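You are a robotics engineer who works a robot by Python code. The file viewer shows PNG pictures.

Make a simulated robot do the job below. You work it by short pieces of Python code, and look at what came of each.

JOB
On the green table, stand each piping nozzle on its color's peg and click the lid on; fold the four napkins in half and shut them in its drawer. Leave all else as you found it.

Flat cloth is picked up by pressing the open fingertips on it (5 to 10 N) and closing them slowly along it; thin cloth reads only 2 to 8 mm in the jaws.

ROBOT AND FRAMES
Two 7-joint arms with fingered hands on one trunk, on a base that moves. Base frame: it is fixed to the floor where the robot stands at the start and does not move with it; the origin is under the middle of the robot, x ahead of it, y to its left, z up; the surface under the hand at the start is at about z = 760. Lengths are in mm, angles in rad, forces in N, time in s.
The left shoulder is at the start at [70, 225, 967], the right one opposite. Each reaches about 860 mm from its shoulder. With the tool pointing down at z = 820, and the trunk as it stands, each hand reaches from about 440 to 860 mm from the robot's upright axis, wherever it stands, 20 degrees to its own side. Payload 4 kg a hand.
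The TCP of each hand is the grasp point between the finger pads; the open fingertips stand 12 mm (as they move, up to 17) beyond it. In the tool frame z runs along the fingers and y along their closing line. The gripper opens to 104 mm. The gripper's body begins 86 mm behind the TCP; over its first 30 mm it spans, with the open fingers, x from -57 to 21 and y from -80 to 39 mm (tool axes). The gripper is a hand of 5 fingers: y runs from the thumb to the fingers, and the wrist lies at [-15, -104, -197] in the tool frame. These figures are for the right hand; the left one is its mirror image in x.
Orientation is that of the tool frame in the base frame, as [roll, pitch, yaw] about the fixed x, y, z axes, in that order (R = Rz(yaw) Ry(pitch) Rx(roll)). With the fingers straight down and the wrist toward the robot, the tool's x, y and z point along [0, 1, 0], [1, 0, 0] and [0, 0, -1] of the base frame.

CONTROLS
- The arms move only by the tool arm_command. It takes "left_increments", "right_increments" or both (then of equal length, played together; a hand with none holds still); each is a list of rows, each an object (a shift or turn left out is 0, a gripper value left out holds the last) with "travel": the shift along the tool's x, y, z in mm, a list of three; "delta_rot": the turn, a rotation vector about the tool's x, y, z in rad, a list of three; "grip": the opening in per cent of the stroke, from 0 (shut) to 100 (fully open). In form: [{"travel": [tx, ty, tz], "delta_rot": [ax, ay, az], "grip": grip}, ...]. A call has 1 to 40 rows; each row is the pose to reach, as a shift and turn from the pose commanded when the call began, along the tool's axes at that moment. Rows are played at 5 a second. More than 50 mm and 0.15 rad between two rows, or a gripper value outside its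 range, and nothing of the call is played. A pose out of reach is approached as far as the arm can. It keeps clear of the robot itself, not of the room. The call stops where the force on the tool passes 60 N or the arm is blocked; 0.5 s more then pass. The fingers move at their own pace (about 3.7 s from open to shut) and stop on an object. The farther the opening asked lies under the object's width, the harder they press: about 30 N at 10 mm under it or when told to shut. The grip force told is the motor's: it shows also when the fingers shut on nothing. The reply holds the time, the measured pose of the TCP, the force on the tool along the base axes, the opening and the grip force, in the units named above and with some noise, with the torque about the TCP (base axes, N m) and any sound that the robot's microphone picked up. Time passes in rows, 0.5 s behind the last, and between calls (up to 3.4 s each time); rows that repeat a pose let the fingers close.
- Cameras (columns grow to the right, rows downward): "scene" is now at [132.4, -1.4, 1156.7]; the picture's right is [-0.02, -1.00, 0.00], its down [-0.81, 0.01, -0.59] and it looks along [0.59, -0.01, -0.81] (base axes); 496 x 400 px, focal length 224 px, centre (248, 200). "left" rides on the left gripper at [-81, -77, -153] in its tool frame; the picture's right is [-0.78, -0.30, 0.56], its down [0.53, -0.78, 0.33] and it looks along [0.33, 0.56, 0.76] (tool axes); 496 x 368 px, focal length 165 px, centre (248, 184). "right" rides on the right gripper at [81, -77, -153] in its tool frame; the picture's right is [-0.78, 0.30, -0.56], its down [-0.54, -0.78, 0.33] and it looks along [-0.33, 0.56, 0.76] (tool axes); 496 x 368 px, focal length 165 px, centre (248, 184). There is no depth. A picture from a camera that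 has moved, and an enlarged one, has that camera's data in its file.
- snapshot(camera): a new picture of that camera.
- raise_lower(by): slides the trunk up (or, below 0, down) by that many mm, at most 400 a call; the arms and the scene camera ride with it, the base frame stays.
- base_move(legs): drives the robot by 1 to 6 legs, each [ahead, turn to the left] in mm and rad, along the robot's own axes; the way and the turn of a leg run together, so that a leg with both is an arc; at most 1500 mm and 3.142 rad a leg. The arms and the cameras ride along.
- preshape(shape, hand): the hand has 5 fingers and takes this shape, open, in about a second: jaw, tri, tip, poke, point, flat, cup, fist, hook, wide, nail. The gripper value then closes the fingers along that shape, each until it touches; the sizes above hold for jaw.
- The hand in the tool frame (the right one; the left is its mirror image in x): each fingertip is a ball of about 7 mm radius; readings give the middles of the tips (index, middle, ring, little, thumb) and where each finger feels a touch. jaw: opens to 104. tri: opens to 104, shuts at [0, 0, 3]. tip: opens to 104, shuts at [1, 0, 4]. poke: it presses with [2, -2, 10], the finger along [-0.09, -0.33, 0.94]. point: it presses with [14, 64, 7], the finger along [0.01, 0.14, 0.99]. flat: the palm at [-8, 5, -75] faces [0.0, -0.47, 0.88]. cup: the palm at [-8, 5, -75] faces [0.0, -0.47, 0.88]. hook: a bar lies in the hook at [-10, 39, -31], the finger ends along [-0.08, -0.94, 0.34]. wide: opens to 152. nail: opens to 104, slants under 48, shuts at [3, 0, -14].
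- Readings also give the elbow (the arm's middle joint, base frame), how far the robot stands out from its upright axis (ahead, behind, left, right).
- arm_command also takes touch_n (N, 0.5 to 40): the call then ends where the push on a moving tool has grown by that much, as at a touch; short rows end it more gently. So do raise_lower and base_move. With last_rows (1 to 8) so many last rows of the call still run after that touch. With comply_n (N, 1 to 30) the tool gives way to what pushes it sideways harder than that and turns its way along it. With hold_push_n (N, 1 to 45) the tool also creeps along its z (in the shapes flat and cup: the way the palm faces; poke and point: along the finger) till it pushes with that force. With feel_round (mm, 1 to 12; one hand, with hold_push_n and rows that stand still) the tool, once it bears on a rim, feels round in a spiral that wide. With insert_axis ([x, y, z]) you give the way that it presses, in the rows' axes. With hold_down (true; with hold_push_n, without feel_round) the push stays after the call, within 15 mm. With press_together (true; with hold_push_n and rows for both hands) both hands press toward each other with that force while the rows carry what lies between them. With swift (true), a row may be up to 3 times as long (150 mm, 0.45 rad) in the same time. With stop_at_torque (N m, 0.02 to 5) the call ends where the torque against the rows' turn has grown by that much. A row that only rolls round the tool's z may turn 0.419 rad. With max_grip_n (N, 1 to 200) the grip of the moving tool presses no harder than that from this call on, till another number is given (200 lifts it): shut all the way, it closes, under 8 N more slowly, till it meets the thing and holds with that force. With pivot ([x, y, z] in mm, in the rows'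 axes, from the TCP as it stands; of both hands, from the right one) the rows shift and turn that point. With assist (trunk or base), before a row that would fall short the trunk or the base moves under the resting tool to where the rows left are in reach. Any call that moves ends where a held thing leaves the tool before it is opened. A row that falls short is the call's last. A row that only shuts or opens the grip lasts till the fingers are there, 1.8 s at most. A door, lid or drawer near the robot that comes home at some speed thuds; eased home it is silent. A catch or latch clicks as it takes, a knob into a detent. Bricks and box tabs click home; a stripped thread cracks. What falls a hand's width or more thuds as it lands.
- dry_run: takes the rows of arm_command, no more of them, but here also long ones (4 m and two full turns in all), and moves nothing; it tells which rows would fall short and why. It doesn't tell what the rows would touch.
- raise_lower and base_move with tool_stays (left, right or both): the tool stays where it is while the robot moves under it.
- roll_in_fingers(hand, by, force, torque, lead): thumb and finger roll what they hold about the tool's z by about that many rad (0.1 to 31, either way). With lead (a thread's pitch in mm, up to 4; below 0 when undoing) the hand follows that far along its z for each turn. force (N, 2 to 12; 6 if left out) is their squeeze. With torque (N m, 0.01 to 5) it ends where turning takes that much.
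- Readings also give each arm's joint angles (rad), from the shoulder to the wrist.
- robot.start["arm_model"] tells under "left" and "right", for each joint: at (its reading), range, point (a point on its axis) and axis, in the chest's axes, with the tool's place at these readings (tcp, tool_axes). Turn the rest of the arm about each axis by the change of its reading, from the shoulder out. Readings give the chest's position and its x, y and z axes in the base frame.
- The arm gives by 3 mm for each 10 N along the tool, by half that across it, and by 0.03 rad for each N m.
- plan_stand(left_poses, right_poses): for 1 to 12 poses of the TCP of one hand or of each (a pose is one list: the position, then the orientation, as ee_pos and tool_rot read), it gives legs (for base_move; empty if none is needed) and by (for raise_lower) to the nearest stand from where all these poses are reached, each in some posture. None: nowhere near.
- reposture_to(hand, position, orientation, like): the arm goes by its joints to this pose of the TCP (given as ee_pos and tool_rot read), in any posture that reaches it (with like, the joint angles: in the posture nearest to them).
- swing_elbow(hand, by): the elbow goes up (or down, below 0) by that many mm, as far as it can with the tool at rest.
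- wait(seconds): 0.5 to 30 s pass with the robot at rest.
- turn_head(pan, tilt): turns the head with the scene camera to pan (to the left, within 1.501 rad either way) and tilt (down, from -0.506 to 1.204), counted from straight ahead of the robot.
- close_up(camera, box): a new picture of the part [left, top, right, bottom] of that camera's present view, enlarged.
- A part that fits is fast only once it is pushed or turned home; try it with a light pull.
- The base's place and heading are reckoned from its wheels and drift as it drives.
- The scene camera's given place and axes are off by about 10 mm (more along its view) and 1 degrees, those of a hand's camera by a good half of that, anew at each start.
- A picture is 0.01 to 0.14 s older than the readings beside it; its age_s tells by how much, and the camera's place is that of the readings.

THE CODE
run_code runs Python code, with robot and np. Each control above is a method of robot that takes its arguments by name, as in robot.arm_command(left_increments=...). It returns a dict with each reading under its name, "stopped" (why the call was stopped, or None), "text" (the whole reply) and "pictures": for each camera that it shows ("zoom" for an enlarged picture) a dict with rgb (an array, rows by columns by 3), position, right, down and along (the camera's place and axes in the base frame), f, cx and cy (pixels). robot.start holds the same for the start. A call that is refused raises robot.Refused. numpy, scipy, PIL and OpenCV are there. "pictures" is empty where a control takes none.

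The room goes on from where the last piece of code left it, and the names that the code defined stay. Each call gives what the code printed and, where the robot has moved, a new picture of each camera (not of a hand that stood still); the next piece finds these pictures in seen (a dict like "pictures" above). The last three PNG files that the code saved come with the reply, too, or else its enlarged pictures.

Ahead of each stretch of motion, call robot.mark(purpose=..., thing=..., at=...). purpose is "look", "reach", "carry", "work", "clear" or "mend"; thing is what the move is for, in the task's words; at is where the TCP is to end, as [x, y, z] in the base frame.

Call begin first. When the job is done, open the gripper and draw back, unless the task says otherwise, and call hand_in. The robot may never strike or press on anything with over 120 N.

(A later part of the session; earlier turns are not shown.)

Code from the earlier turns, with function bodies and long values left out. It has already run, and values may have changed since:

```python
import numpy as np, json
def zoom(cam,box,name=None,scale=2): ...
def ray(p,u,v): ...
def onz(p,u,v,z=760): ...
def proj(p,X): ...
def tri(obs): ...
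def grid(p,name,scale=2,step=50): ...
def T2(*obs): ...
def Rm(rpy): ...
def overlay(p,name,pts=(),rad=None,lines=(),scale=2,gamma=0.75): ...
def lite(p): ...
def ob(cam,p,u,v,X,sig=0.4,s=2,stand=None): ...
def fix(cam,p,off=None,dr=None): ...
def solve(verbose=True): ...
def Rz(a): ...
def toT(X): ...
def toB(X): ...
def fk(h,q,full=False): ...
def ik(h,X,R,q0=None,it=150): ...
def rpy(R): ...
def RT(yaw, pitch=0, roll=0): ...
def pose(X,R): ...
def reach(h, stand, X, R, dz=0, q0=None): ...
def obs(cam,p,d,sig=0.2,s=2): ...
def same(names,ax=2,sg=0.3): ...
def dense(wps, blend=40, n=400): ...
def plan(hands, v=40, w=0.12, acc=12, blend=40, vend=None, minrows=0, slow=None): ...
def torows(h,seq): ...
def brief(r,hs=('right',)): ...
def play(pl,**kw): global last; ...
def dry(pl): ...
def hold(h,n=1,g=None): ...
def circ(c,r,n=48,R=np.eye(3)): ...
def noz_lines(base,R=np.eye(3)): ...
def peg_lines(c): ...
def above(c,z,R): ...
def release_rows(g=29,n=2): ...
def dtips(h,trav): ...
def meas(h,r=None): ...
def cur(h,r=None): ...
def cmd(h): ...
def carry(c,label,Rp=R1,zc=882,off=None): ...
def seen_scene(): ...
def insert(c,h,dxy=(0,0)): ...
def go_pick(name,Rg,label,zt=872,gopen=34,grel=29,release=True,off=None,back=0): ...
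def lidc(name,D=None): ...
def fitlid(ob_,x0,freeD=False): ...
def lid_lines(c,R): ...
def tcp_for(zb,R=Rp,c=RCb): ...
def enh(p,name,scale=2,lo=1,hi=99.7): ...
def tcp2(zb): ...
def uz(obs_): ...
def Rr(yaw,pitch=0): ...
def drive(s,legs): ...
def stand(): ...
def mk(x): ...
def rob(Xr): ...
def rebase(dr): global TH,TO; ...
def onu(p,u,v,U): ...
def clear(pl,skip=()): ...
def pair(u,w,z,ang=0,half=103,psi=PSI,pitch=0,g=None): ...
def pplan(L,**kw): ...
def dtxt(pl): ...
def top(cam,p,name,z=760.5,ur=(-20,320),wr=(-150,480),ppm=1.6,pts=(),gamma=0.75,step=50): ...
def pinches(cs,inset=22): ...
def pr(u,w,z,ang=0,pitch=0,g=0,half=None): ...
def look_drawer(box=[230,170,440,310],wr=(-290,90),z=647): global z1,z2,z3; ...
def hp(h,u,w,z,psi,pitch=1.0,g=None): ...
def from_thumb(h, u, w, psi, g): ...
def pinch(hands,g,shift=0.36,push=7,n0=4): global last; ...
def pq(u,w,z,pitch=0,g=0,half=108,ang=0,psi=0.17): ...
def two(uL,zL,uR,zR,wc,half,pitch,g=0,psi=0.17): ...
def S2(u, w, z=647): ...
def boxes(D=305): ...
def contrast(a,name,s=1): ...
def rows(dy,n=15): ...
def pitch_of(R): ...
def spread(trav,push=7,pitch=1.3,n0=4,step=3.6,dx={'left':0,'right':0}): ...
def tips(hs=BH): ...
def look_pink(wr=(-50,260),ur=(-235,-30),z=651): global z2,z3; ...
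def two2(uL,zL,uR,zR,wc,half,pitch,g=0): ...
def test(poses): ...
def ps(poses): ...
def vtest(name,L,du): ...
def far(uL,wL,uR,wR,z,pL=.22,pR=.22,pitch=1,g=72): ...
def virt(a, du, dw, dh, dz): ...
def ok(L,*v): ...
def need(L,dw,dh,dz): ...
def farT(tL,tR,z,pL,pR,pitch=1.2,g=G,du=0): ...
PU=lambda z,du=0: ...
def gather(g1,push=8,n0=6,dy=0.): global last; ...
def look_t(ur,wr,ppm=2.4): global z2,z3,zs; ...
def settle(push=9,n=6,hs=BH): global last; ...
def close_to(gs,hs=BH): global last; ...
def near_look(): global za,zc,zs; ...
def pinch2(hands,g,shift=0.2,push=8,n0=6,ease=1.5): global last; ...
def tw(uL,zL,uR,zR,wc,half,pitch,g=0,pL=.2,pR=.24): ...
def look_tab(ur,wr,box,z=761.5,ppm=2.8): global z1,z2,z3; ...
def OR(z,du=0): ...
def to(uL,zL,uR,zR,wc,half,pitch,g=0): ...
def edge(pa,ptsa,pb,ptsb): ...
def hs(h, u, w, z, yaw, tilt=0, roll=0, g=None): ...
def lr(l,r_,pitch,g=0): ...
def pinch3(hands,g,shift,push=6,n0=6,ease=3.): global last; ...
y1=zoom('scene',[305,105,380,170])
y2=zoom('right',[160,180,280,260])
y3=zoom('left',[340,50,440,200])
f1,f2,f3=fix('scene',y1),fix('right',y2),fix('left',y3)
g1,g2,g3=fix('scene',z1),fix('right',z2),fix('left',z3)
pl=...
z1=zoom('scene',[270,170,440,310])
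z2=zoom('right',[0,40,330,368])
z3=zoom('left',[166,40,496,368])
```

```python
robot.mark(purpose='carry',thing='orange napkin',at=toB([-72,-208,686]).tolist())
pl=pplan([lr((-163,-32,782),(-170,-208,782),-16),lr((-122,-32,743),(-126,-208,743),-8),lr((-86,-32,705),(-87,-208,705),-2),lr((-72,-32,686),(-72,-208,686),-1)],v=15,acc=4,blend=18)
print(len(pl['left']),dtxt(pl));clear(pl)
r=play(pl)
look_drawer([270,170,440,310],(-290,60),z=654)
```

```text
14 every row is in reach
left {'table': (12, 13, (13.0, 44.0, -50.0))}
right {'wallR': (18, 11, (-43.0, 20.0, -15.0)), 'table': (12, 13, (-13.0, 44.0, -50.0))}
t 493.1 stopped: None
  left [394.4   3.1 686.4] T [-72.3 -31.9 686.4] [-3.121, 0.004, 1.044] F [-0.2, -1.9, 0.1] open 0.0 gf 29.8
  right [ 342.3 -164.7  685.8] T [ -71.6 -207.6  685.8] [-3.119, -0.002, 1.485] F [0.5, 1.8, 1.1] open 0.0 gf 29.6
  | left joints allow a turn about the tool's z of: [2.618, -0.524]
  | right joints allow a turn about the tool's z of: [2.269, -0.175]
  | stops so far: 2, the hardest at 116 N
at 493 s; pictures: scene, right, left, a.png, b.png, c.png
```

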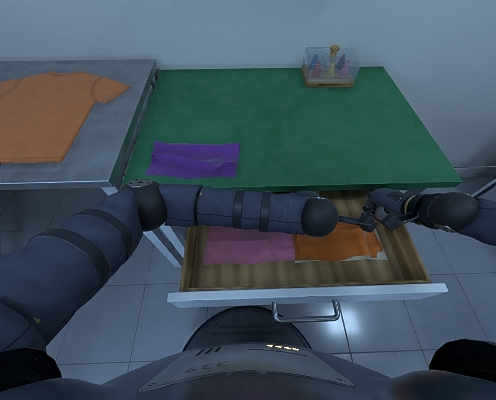

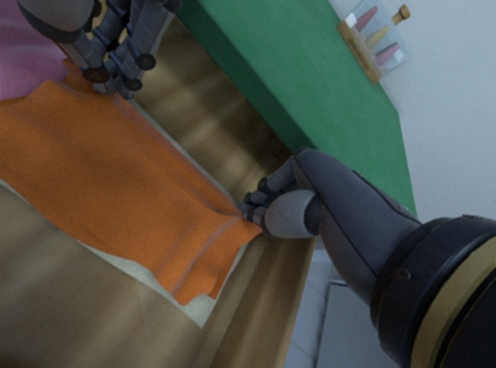

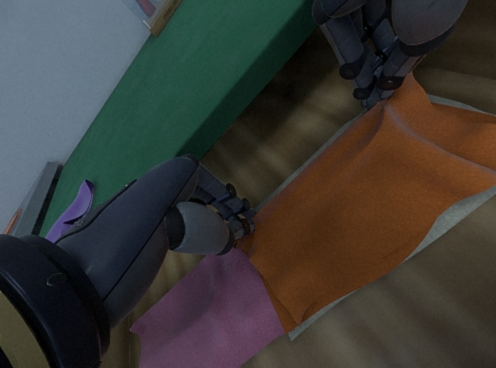

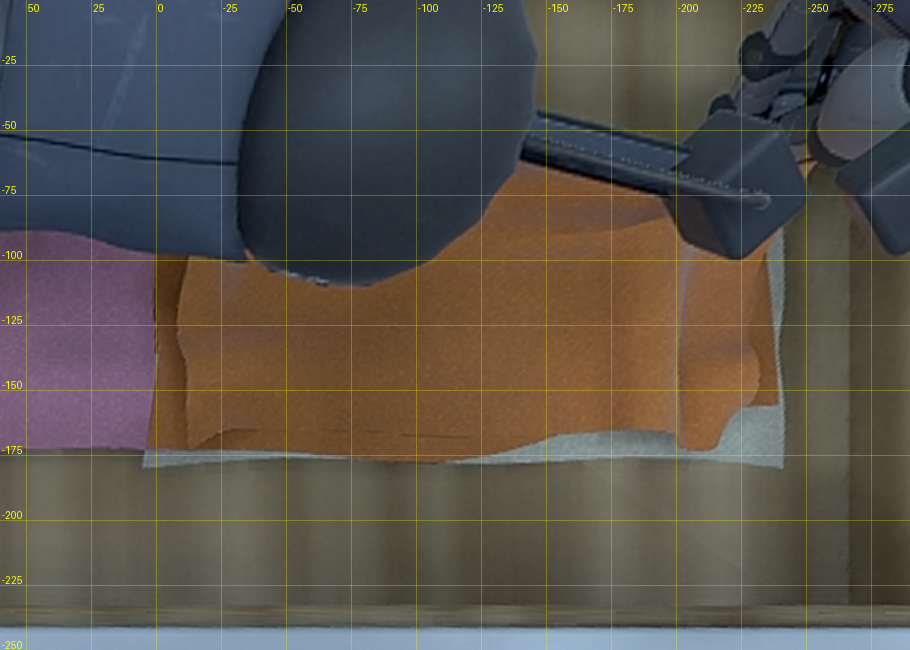

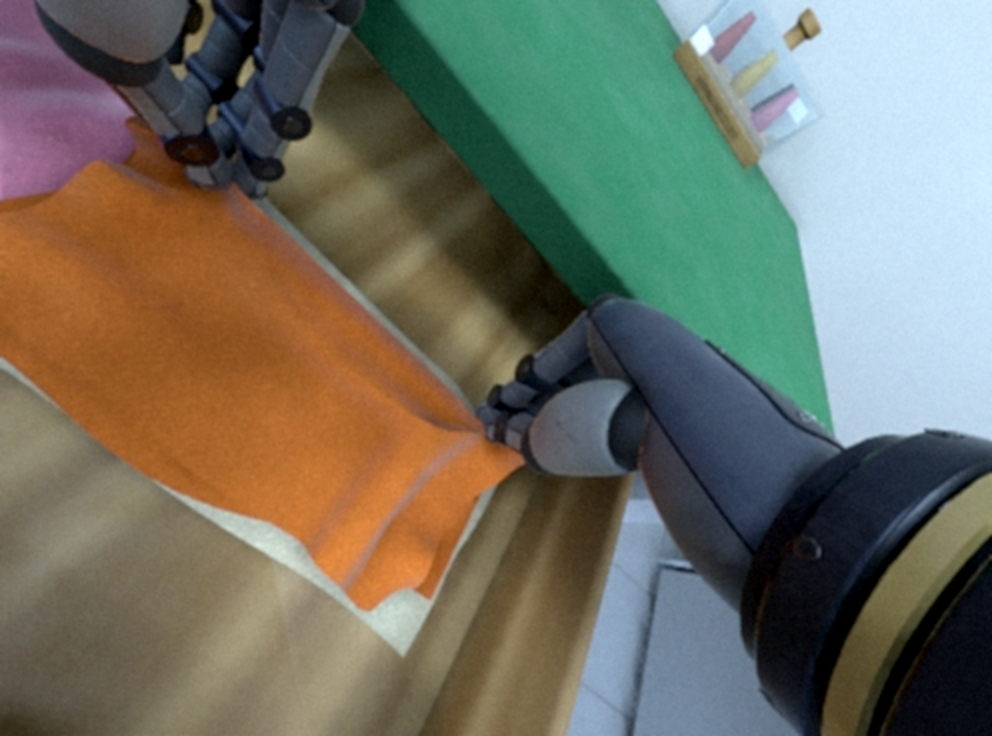

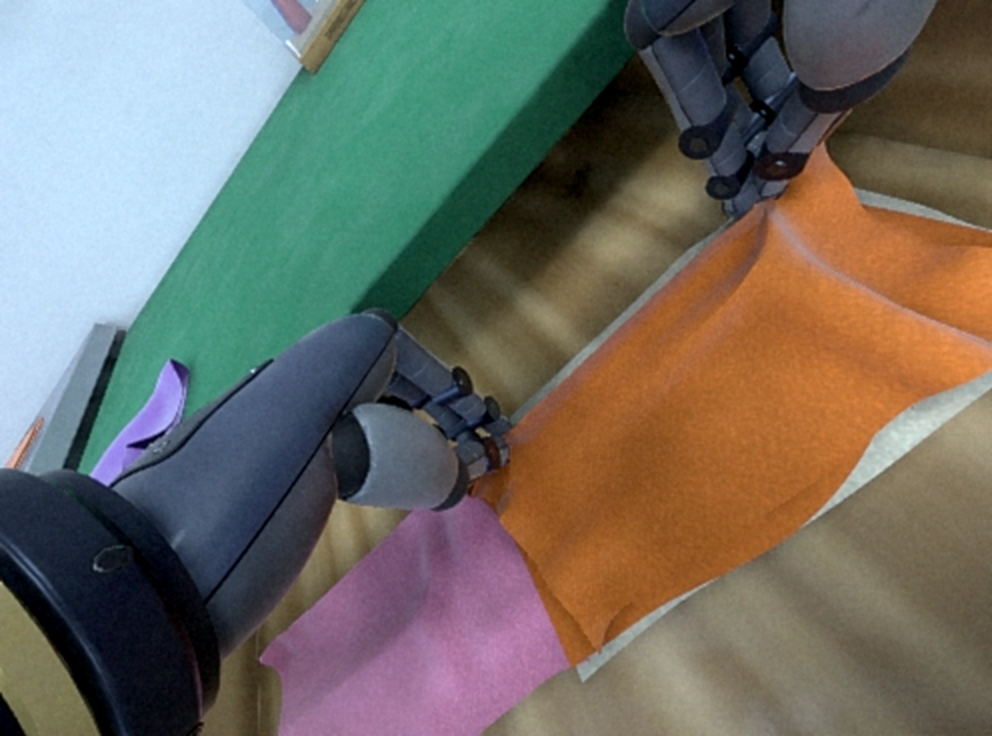

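```python
y2=zoom('right',[140,240,250,335]);y1=zoom('scene',[350,228,395,268]);y3=zoom('left',[400,90,496,220]);enh(y1,'a.png');enh(y2,'b.png');enh(y3,'c.png')
for p,c in ((y2,'right'),(y3,'left')): print(c,np.round(toT(fix(c,p)['position'])))
```

```text
right [-162. -146.  838.]
left [-158.  -98.  836.]
at 493 s; pictures: a.png, b.png, c.png
```

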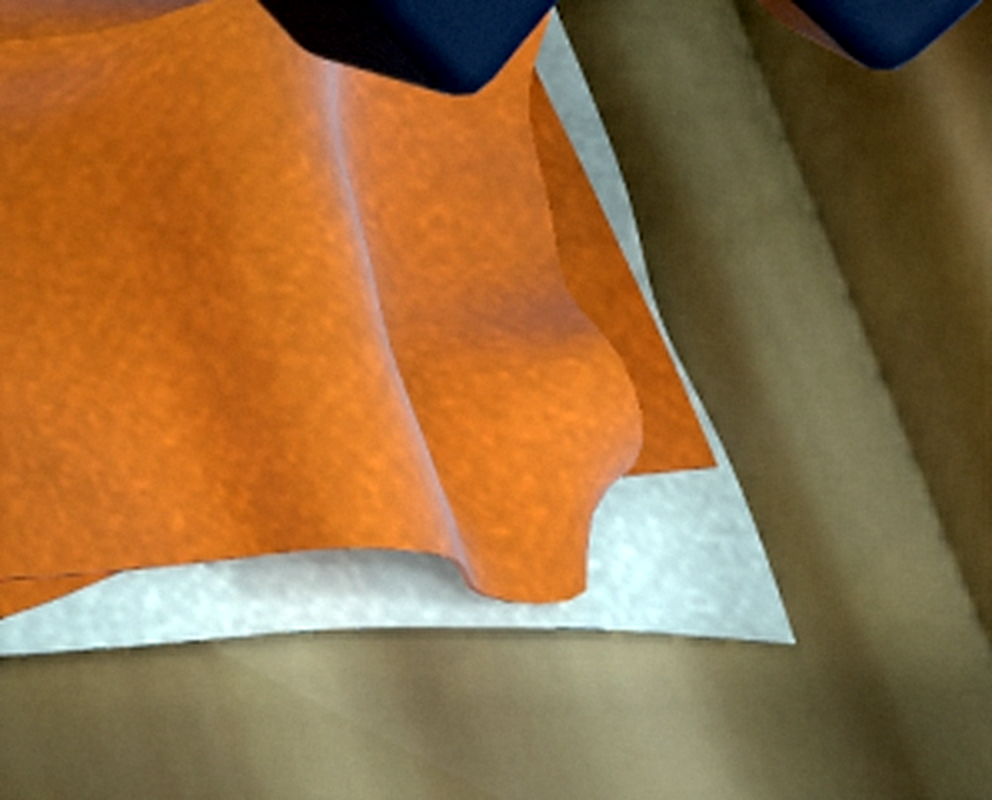

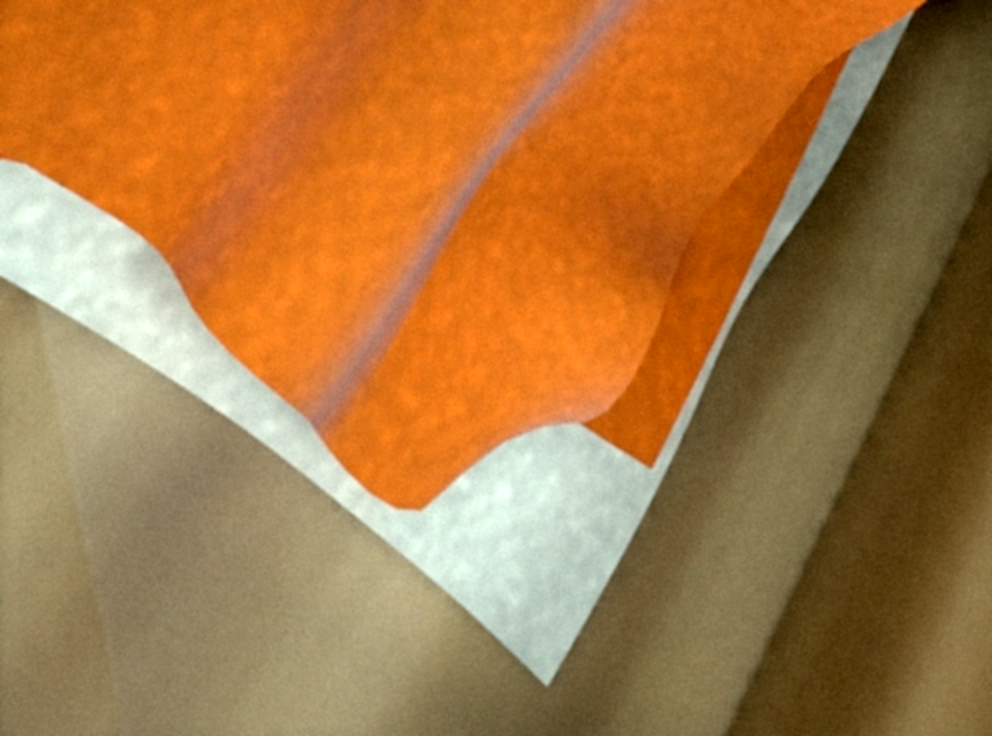

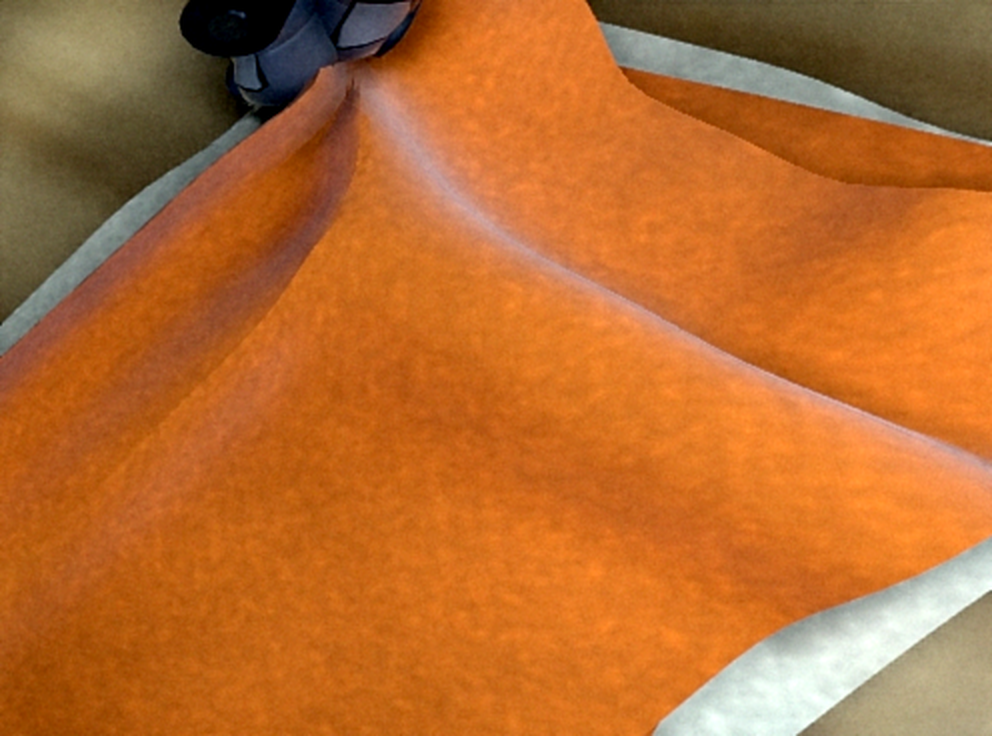

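```python
robot.mark(purpose='clear',thing='orange napkin',at=toB([-94,-208,774]).tolist())
pl=pplan([lr((-72,-32,684),(-72,-208,684),-1,26)],v=4,acc=3,minrows=6);r=play(pl)
pl=pplan([lr((-82,-32,714),(-82,-208,714),-2,26),lr((-96,-32,774),(-96,-208,774),-6,24)],v=18,acc=6,blend=15);clear(pl);r=play(pl)
z1=zoom('scene',[270,170,440,310]);z2=zoom('right',[0,40,330,368]);z3=zoom('left',[166,40,496,368])
kw=dict(z=656,ur=(-230,-20),wr=(-280,40),ppm=3.1,step=25)
_=top('scene',z1,'a.png',**kw);_=top('right',z2,'b.png',**kw);_=top('left',z3,'c.png',**kw)
```

```text
t 495.2 stopped: None
  left [394.4   3.1 683.9] T [-72.3 -31.9 683.9] [-3.122, 0.004, 1.044] F [-1.4, -0.3, 0.3] open 28.5 gf 0.1
  right [ 341.3 -165.   684.8] T [ -72.4 -208.1  684.8] [-3.121, 0.0, 1.485] F [0.4, -0.1, 1.9] open 27.6 gf 0.0
  | left joints allow a turn about the tool's z of: [2.618, -0.524]
  | right joints allow a turn about the tool's z of: [2.269, -0.175]
  | stops so far: 2, the hardest at 116 N
left {'table': (14, 0, (32.0, 40.0, -50.0))}
right {'table': (14, 0, (-32.0, 40.0, -50.0)), 'wallR': (18, 0, (-43.0, 20.0, -15.0))}
t 497.2 stopped: None
  left [371.4  10.  773.9] T [-96.3 -32.2 773.9] [-3.04, 0.0, 1.045] F [-0.1, -1.0, 0.9] open 26.1 gf 0.1
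  right [ 318.4 -157.9  774.9] T [ -96.4 -208.3  774.9] [-3.037, -0.002, 1.487] F [0.6, -0.1, -1.7] open 26.1 gf 0.1
  | left joints allow a turn about the tool's z of: [2.793, -0.698]
  | right joints allow a turn about the tool's z of: [2.094, -3.665]
  | stops so far: 2, the hardest at 116 N
at 497 s; pictures: scene, right, left, a.png, b.png, c.png
```

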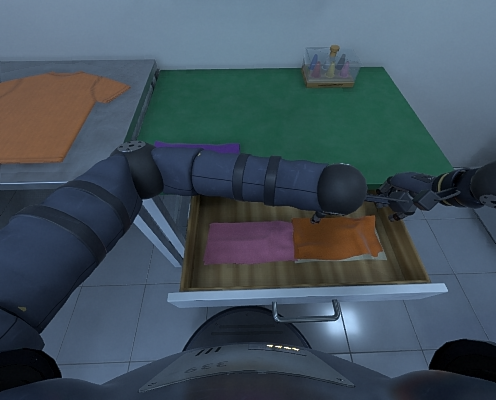

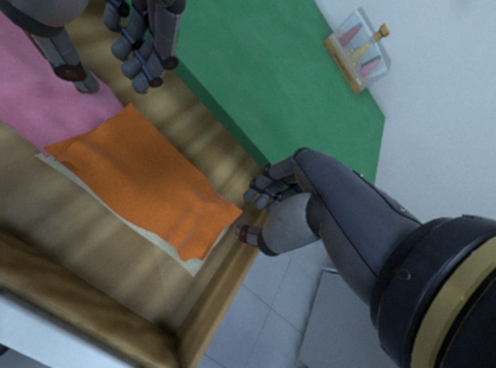

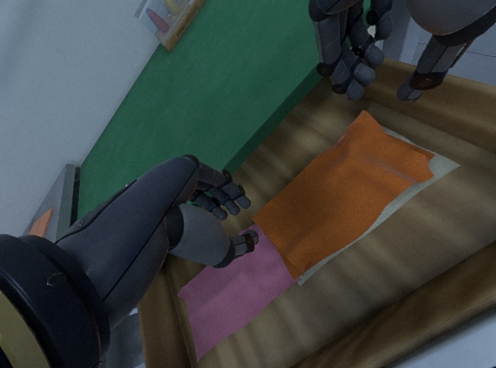

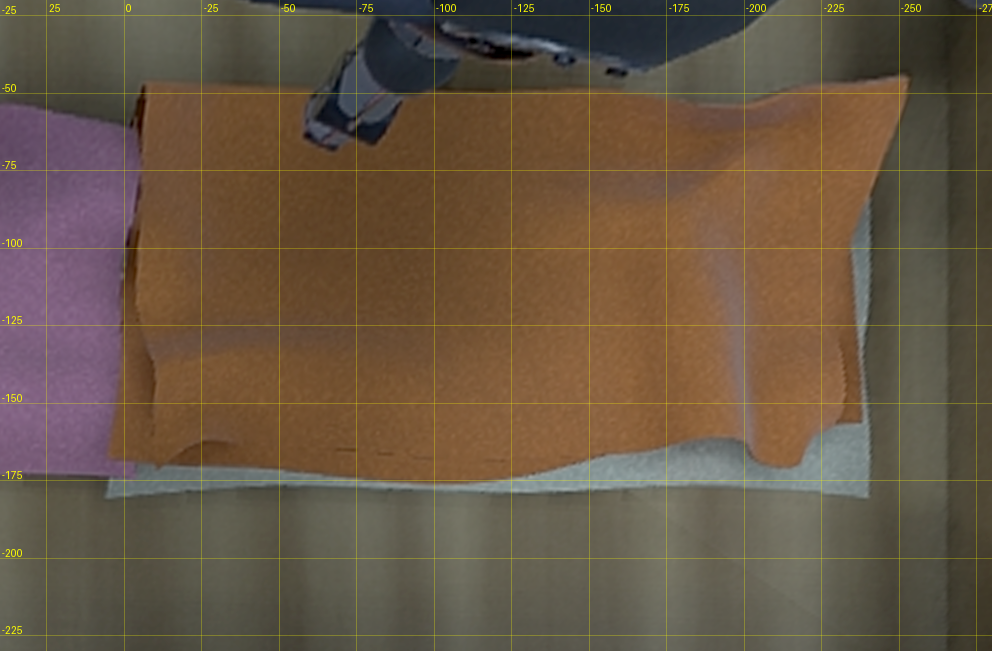

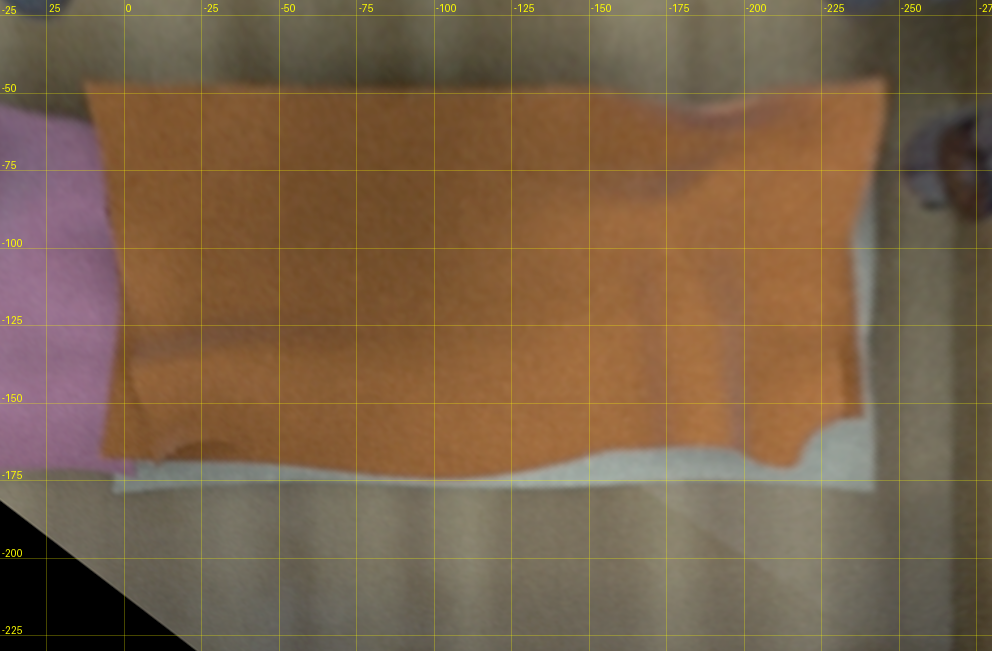

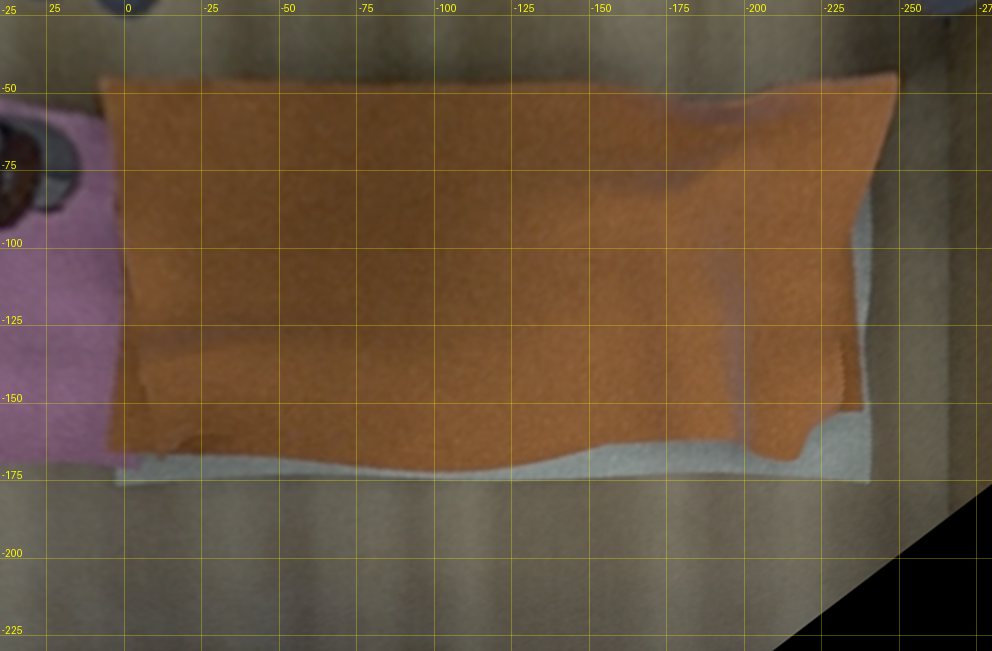

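```python
y2=zoom('right',[160,225,230,280]);y1=zoom('scene',[358,238,390,264]);y3=zoom('left',[390,140,465,200]);enh(y1,'a.png');enh(y2,'b.png');enh(y3,'c.png')
for p,c in ((y2,'right'),(y3,'left')): print(c,np.round(toT(fix(c,p)['position'])))
```

```text
right [-175. -144.  933.]
left [-170. -102.  929.]
at 497 s; pictures: a.png, b.png, c.png
```

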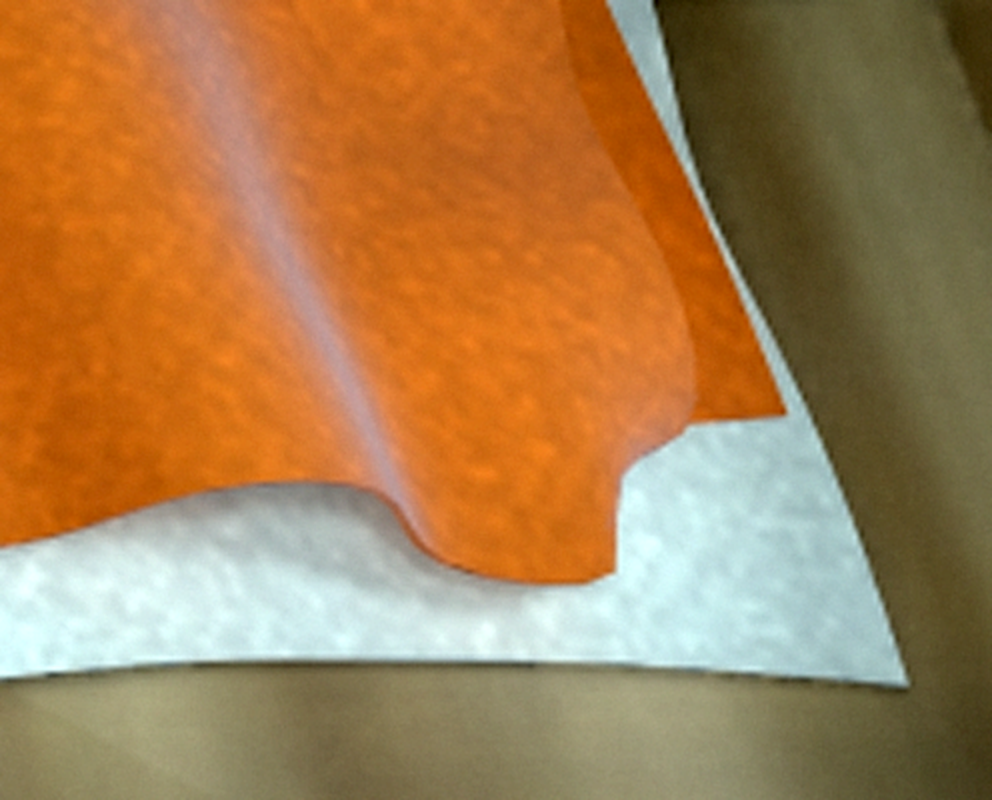

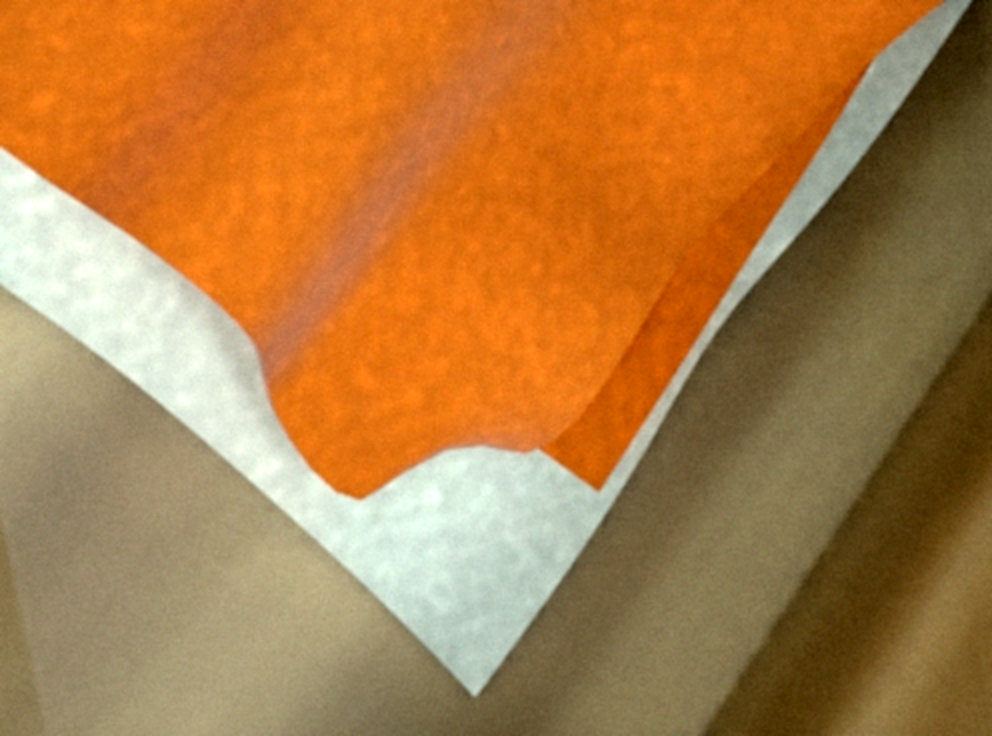

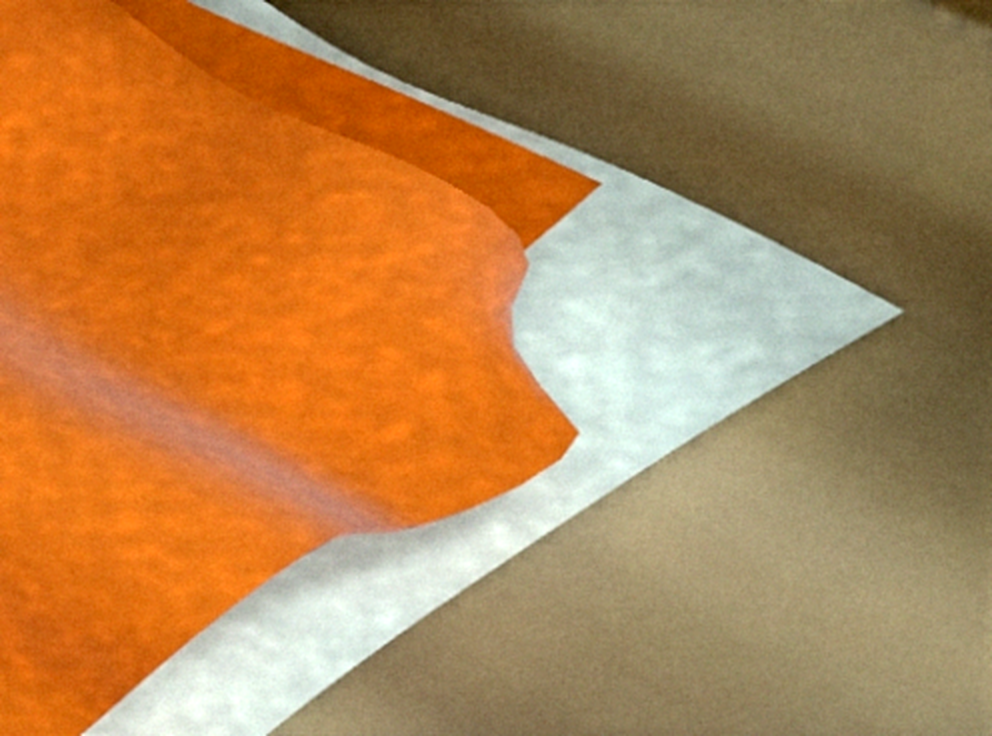

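```python
f1,f2,f3=fix('scene',y1),fix('right',y2),fix('left',y3)
for n,o in {'kink':[(f1,615,572),(f2,360,498),(f3,578,433)],'kink2':[(f1,688,425),(f2,530,452),(f3,527,265)],'lowC':[(f1,787,413),(f2,600,490),(f3,601,183)],'cream':[(f1,908,685),(f2,476,695),(f3,902,311)]}.items():
    X,e=T2(*o);print(n,np.round(toT(X),1),e)
edge(f1,[(10,545),(100,523),(200,492),(300,481),(370,490),(405,520),(440,560),(520,582),(590,582)],f2,[(0,150),(100,215),(180,275),(235,320),(258,355),(270,405),(305,462),(340,492),(360,498)])
```

```text
kink [-169.6 -217.2  656.9] [0.9, 1.0, 1.4]
kink2 [-155.5 -230.9  652.5] [0.8, 0.9, 1.3]
lowC [-153.8 -241.8  649.9] [0.7, 1.0, 1.3]
cream [-177.6 -245.1  647.2] [0.7, 1.1, 1.4]
(10, 545) [-165.3 -167.6  654.4] [0.0, 0.0]
(100, 523) [-164.8 -174.   658.2] [0.0, 0.0]
(200, 492) [-165.  -179.2  666.1] [0.0, 0.0]
(300, 481) [-165.  -187.   668.1] [0.0, 0.0]
(370, 490) [-165.6 -193.4  667. ] [0.0, 0.0]
(405, 520) [-167.  -197.7  663. ] [0.0, 0.0]
(440, 560) [-169.  -202.4  658.2] [0.0, 0.0]
(520, 582) [-171.  -209.   657.6] [0.0, 0.0]
(590, 582) [-170.9 -215.5  656.7] [0.0, 0.0]
at 497 s; pictures: none, as the robot has not moved
```

```python
P1=plan({'left':[hp('left',-90,60,815,.22,-5,23),hp('left',20,250,850,.22,-2,23),hp('left',125,352,850,.22,1,23)],
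         'right':[hp('right',-112,-196,752,.22,-5,26),hp('right',-132,-166,700,.22,0,26),hp('right',-138,-160,669,.22,3,26)]},v=40,acc=10,blend=35)
print(len(P1['left']),dtxt(P1));clear(P1)
for a,b in zip(P1['left'][::2],P1['right'][::2]): print(np.round(toT(a[0])),np.round(toT(b[0])),round(np.linalg.norm(a[0]+a[1]@np.array([-81,-77,-153.])-b[0]-b[1]@np.array([81,-77,-153.]))))
pl=plan({'right':[hp('right',-138,-160,669,.22,3,26),hp('right',-138,-215,669,.22,3,26)]});print(dtxt(pl));clear(pl)
```

```text
16 every row is in reach
left {'table': (52, 0, (10.0, 43.0, -32.0))}
right {'table': (50, 1, (-10.0, 43.0, -32.0)), 'wallR': (51, 6, (-43.0, 20.0, -15.0)), 'panel': (40, 15, (0.0, -45.0, -90.0))}
[-95. -25. 777.] [ -97. -207.  772.] 50
[-93.  13. 794.] [-104. -202.  763.] 90
[-79.  79. 818.] [-114. -192.  746.] 163
[-41. 144. 830.] [-121. -183.  729.] 238
[ -4. 209. 842.] [-127. -173.  712.] 315
[ 41. 270. 850.] [-133. -166.  695.] 392
[ 92. 320. 850.] [-136. -162.  679.] 462
[121. 348. 850.] [-138. -160.  670.] 501
every row is in reach
right {'table': (47, 1, (-10.0, 43.0, -32.0)), 'wallR': (11, 6, (-43.0, 20.0, -15.0)), 'panel': (40, 4, (0.0, -45.0, -90.0))}
at 497 s; pictures: scene
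```

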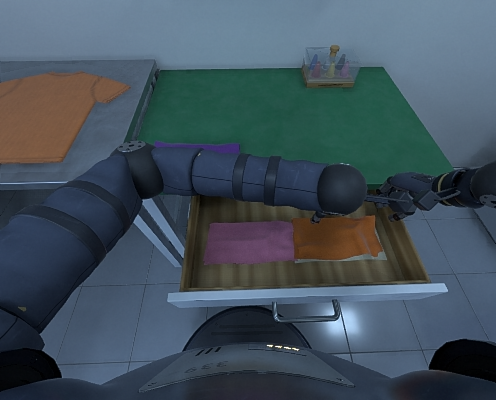

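```python
robot.mark(purpose='work',thing='orange napkin, smooth the ridge',at=toB([-138,-160,670]).tolist())
P1=plan({'left':[hp('left',-90,60,815,.22,-5,23),hp('left',20,250,850,.22,-2,23),hp('left',125,352,850,.22,1,23)],
         'right':[hp('right',-112,-196,752,.22,-5,26),hp('right',-132,-166,700,.22,0,26),hp('right',-138,-160,670,.22,3,26)]},v=40,acc=10,blend=35)
r=play(P1);tips(('right',))
y2=zoom('right',[150,150,350,330]);y1=zoom('scene',[330,215,410,275]);enh(y1,'a.png');enh(y2,'b.png')
```

```text
t 500.8 stopped: None
  left [698.1 310.1 849.5] T [125.2 352.2 849.5] [3.128, -0.002, 1.044] F [-0.6, -1.3, 0.1] open 24.9 gf 0.1
  right [293.  -99.6 669.7] T [-138.2 -160.3  669.7] [3.089, 0.002, 1.487] F [1.7, -1.0, 1.8] open 28.8 gf 0.0
  | left joints allow a turn about the tool's z of: [2.443, -2.793]
  | right joints allow a turn about the tool's z of: [1.92, -0.349]
  | stops so far: 2, the hardest at 116 N
right [[-119.0, -150.0, 667.0], [-117.0, -166.0, 667.0], [-112.0, -182.0, 670.0], [-107.0, -197.0, 683.0], [-159.0, -165.0, 666.0]]
at 501 s; pictures: scene, right, left, a.png, b.png
```

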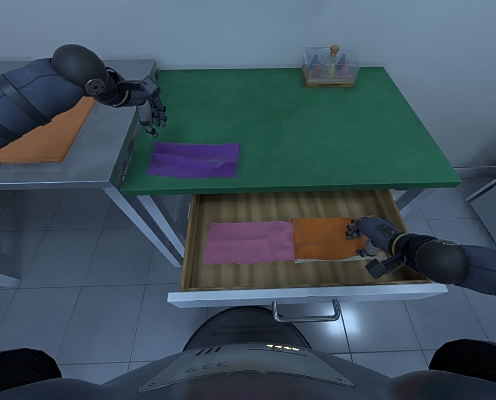

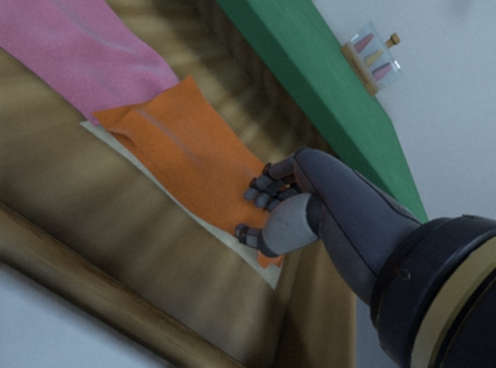

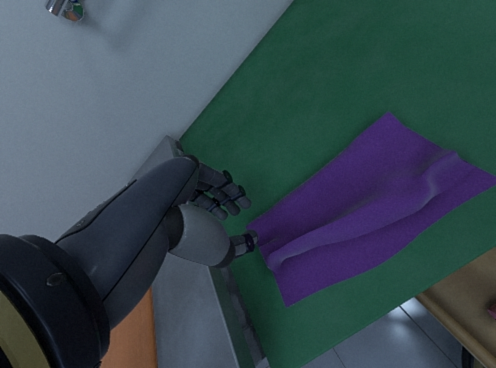

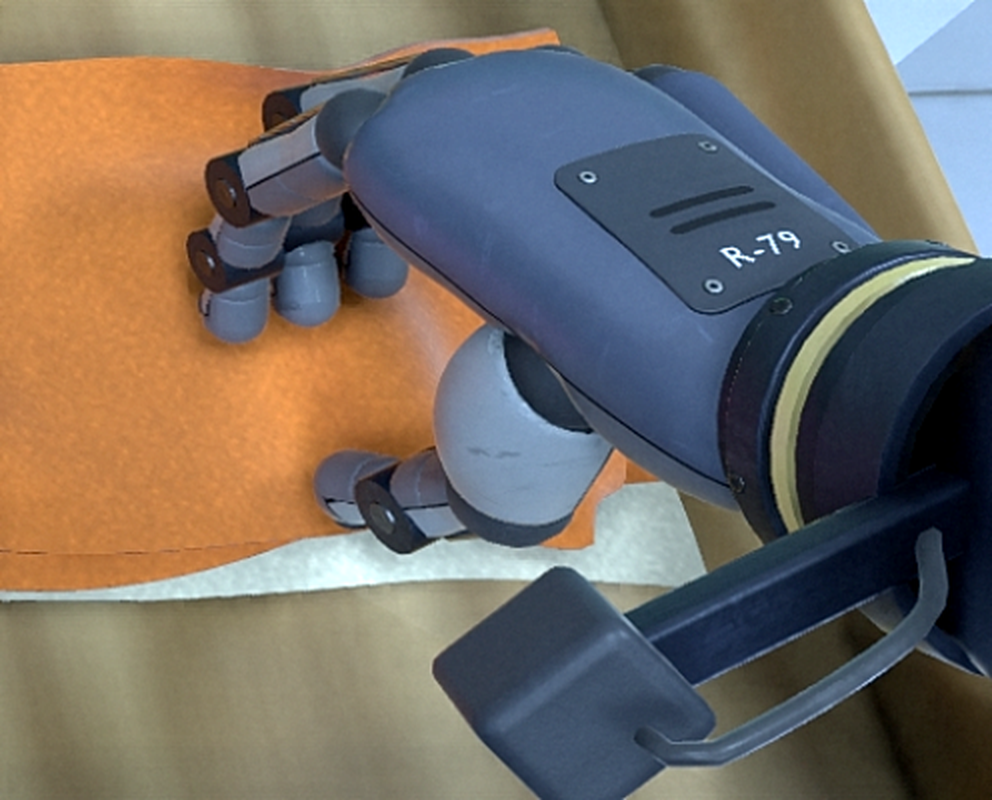

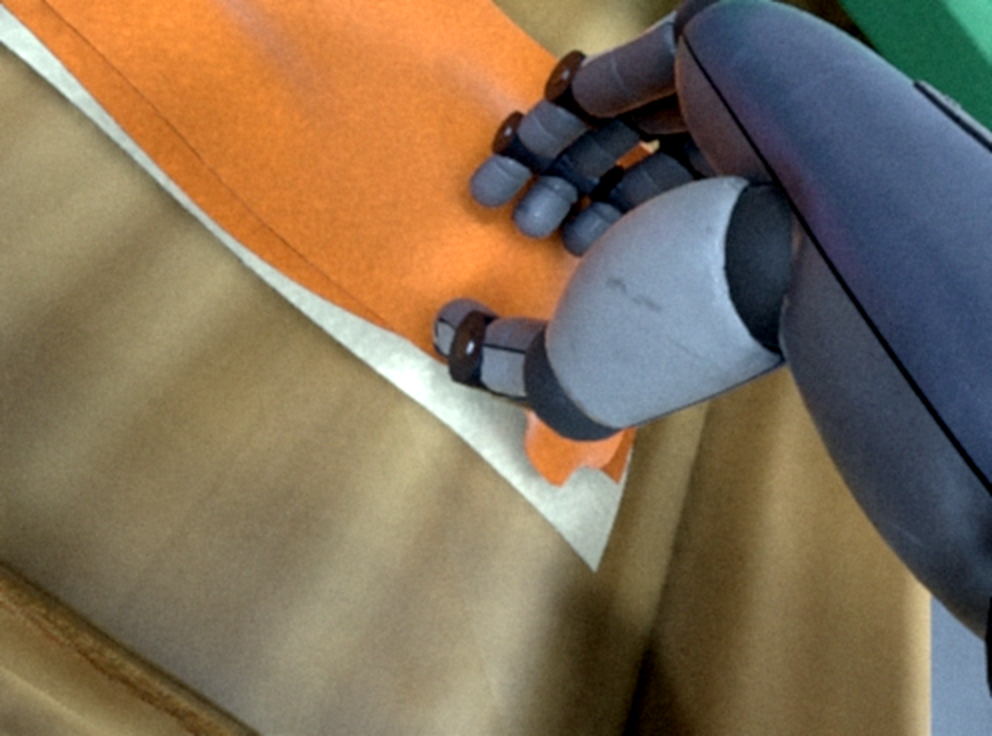

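```python
robot.mark(purpose='work',thing='orange napkin, smooth the ridge',at=toB([-133,-212,669]).tolist())
pl=plan({'right':[hp('right',-133,-172,669,.22,3,26),hp('right',-133,-212,669,.22,3,26)]},v=7,acc=3,blend=8);r=play(pl)
y2=zoom('right',[150,150,350,330]);y1=zoom('scene',[330,215,410,275]);enh(y1,'a.png');enh(y2,'b.png')
```

```text
t 503.0 stopped: None
  right [ 281.8 -150.6  669.3] T [-133.5 -212.3  669.3] [3.089, 0.002, 1.487] F [1.2, 1.0, 0.3] open 28.8 gf 0.1
  | right joints allow a turn about the tool's z of: [2.094, -0.175]
  | stops so far: 2, the hardest at 116 N
at 503 s; pictures: scene, right, a.png, b.png
```

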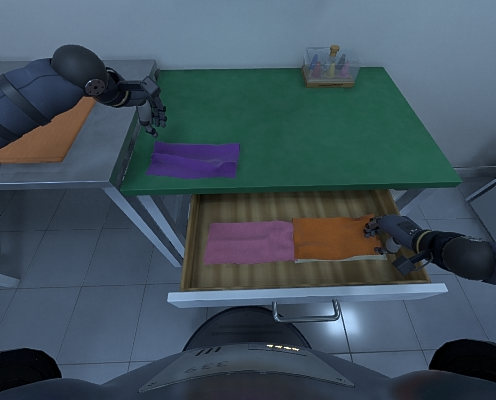

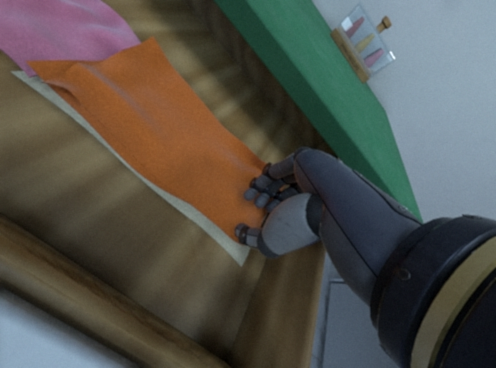

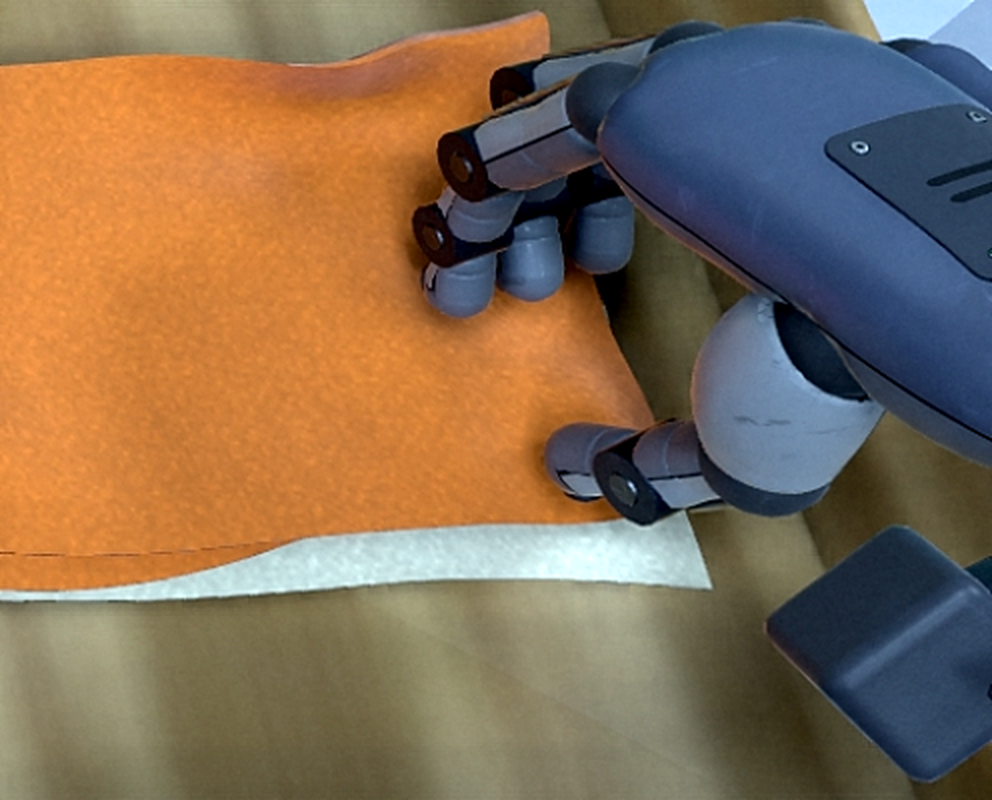

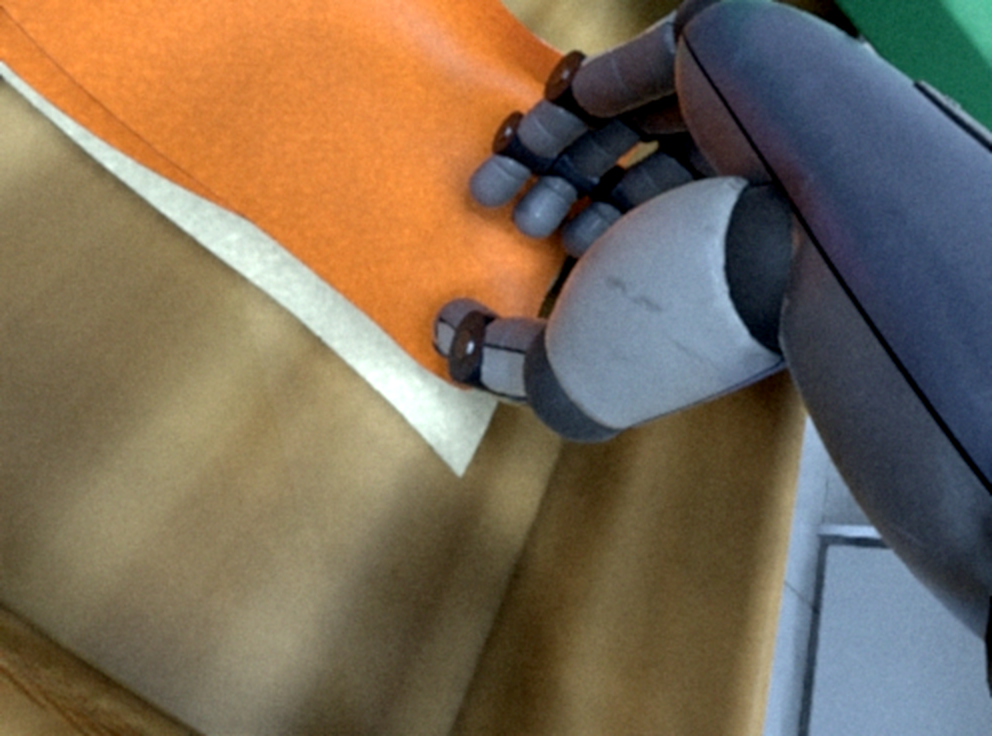

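```python
robot.mark(purpose='reach',thing='purple napkin, its fold',at=toB([143,186,824]).tolist())
P1=plan({'left':[hp('left',127,353,850,.22,1,23),hp('left',132,355,846,.22,1,23),hp('left',140,357,836,.22,1,23),hp('left',150,360,826,.22,1,23)],
         'right':[hp('right',-131,-208,720,.22,0,26),hp('right',-105,-130,825,.22,-5,26),hp('right',40,80,860,.22,-2,23),hp('right',141,186,826,.22,1,23)]},v=42,acc=9,blend=45)
print(len(P1['left']),dtxt(P1));clear(P1)
r=play(P1)
z1=zoom('scene',[280,195,410,285]);_=top('scene',z1,'a.png',z=654,ur=(-230,-20),wr=(-280,40),ppm=3.1,step=25)
z2=zoom('right',[0,40,330,368]);z3=zoom('left',[166,40,496,368])
kw=dict(z=762,ur=(0,200),wr=(120,430),ppm=3.2,step=25)
_=top('right',z2,'b.png',**kw);_=top('left',z3,'c.png',**kw)
for p,c in ((z2,'right'),(z3,'left')): print(c,np.round(toT(fix(c,p)['position'])))
```

```text
19 every row is in reach
left {'table': (56, 18, (-0.0, 22.0, 3.0))}
right {'wallR': (15, 0, (-43.0, 20.0, -15.0)), 'panel': (49, 0, (0.0, -45.0, -90.0)), 'table': (56, 18, (0.0, 22.0, 3.0))}
t 507.3 stopped: None
  left [723.7 310.  826.1] T [149.6 359.8 826.1] [3.128, -0.002, 1.045] F [-0.2, -0.7, 0.7] open 24.9 gf 0.1
  right [663.  147.5 826.2] T [140.5 186.5 826.2] [3.128, 0.0, 1.487] F [-0.7, -0.4, 1.2] open 24.0 gf 0.0
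  | left joints allow a turn about the tool's z of: [1.92, -2.618]
  | right joints allow a turn about the tool's z of: [1.222, -1.745]
  | stops so far: 2, the hardest at 116 N
right [ 44. 247. 976.]
left [ 59. 294. 973.]
at 507 s; pictures: scene, right, left, a.png, b.png, c.png
```

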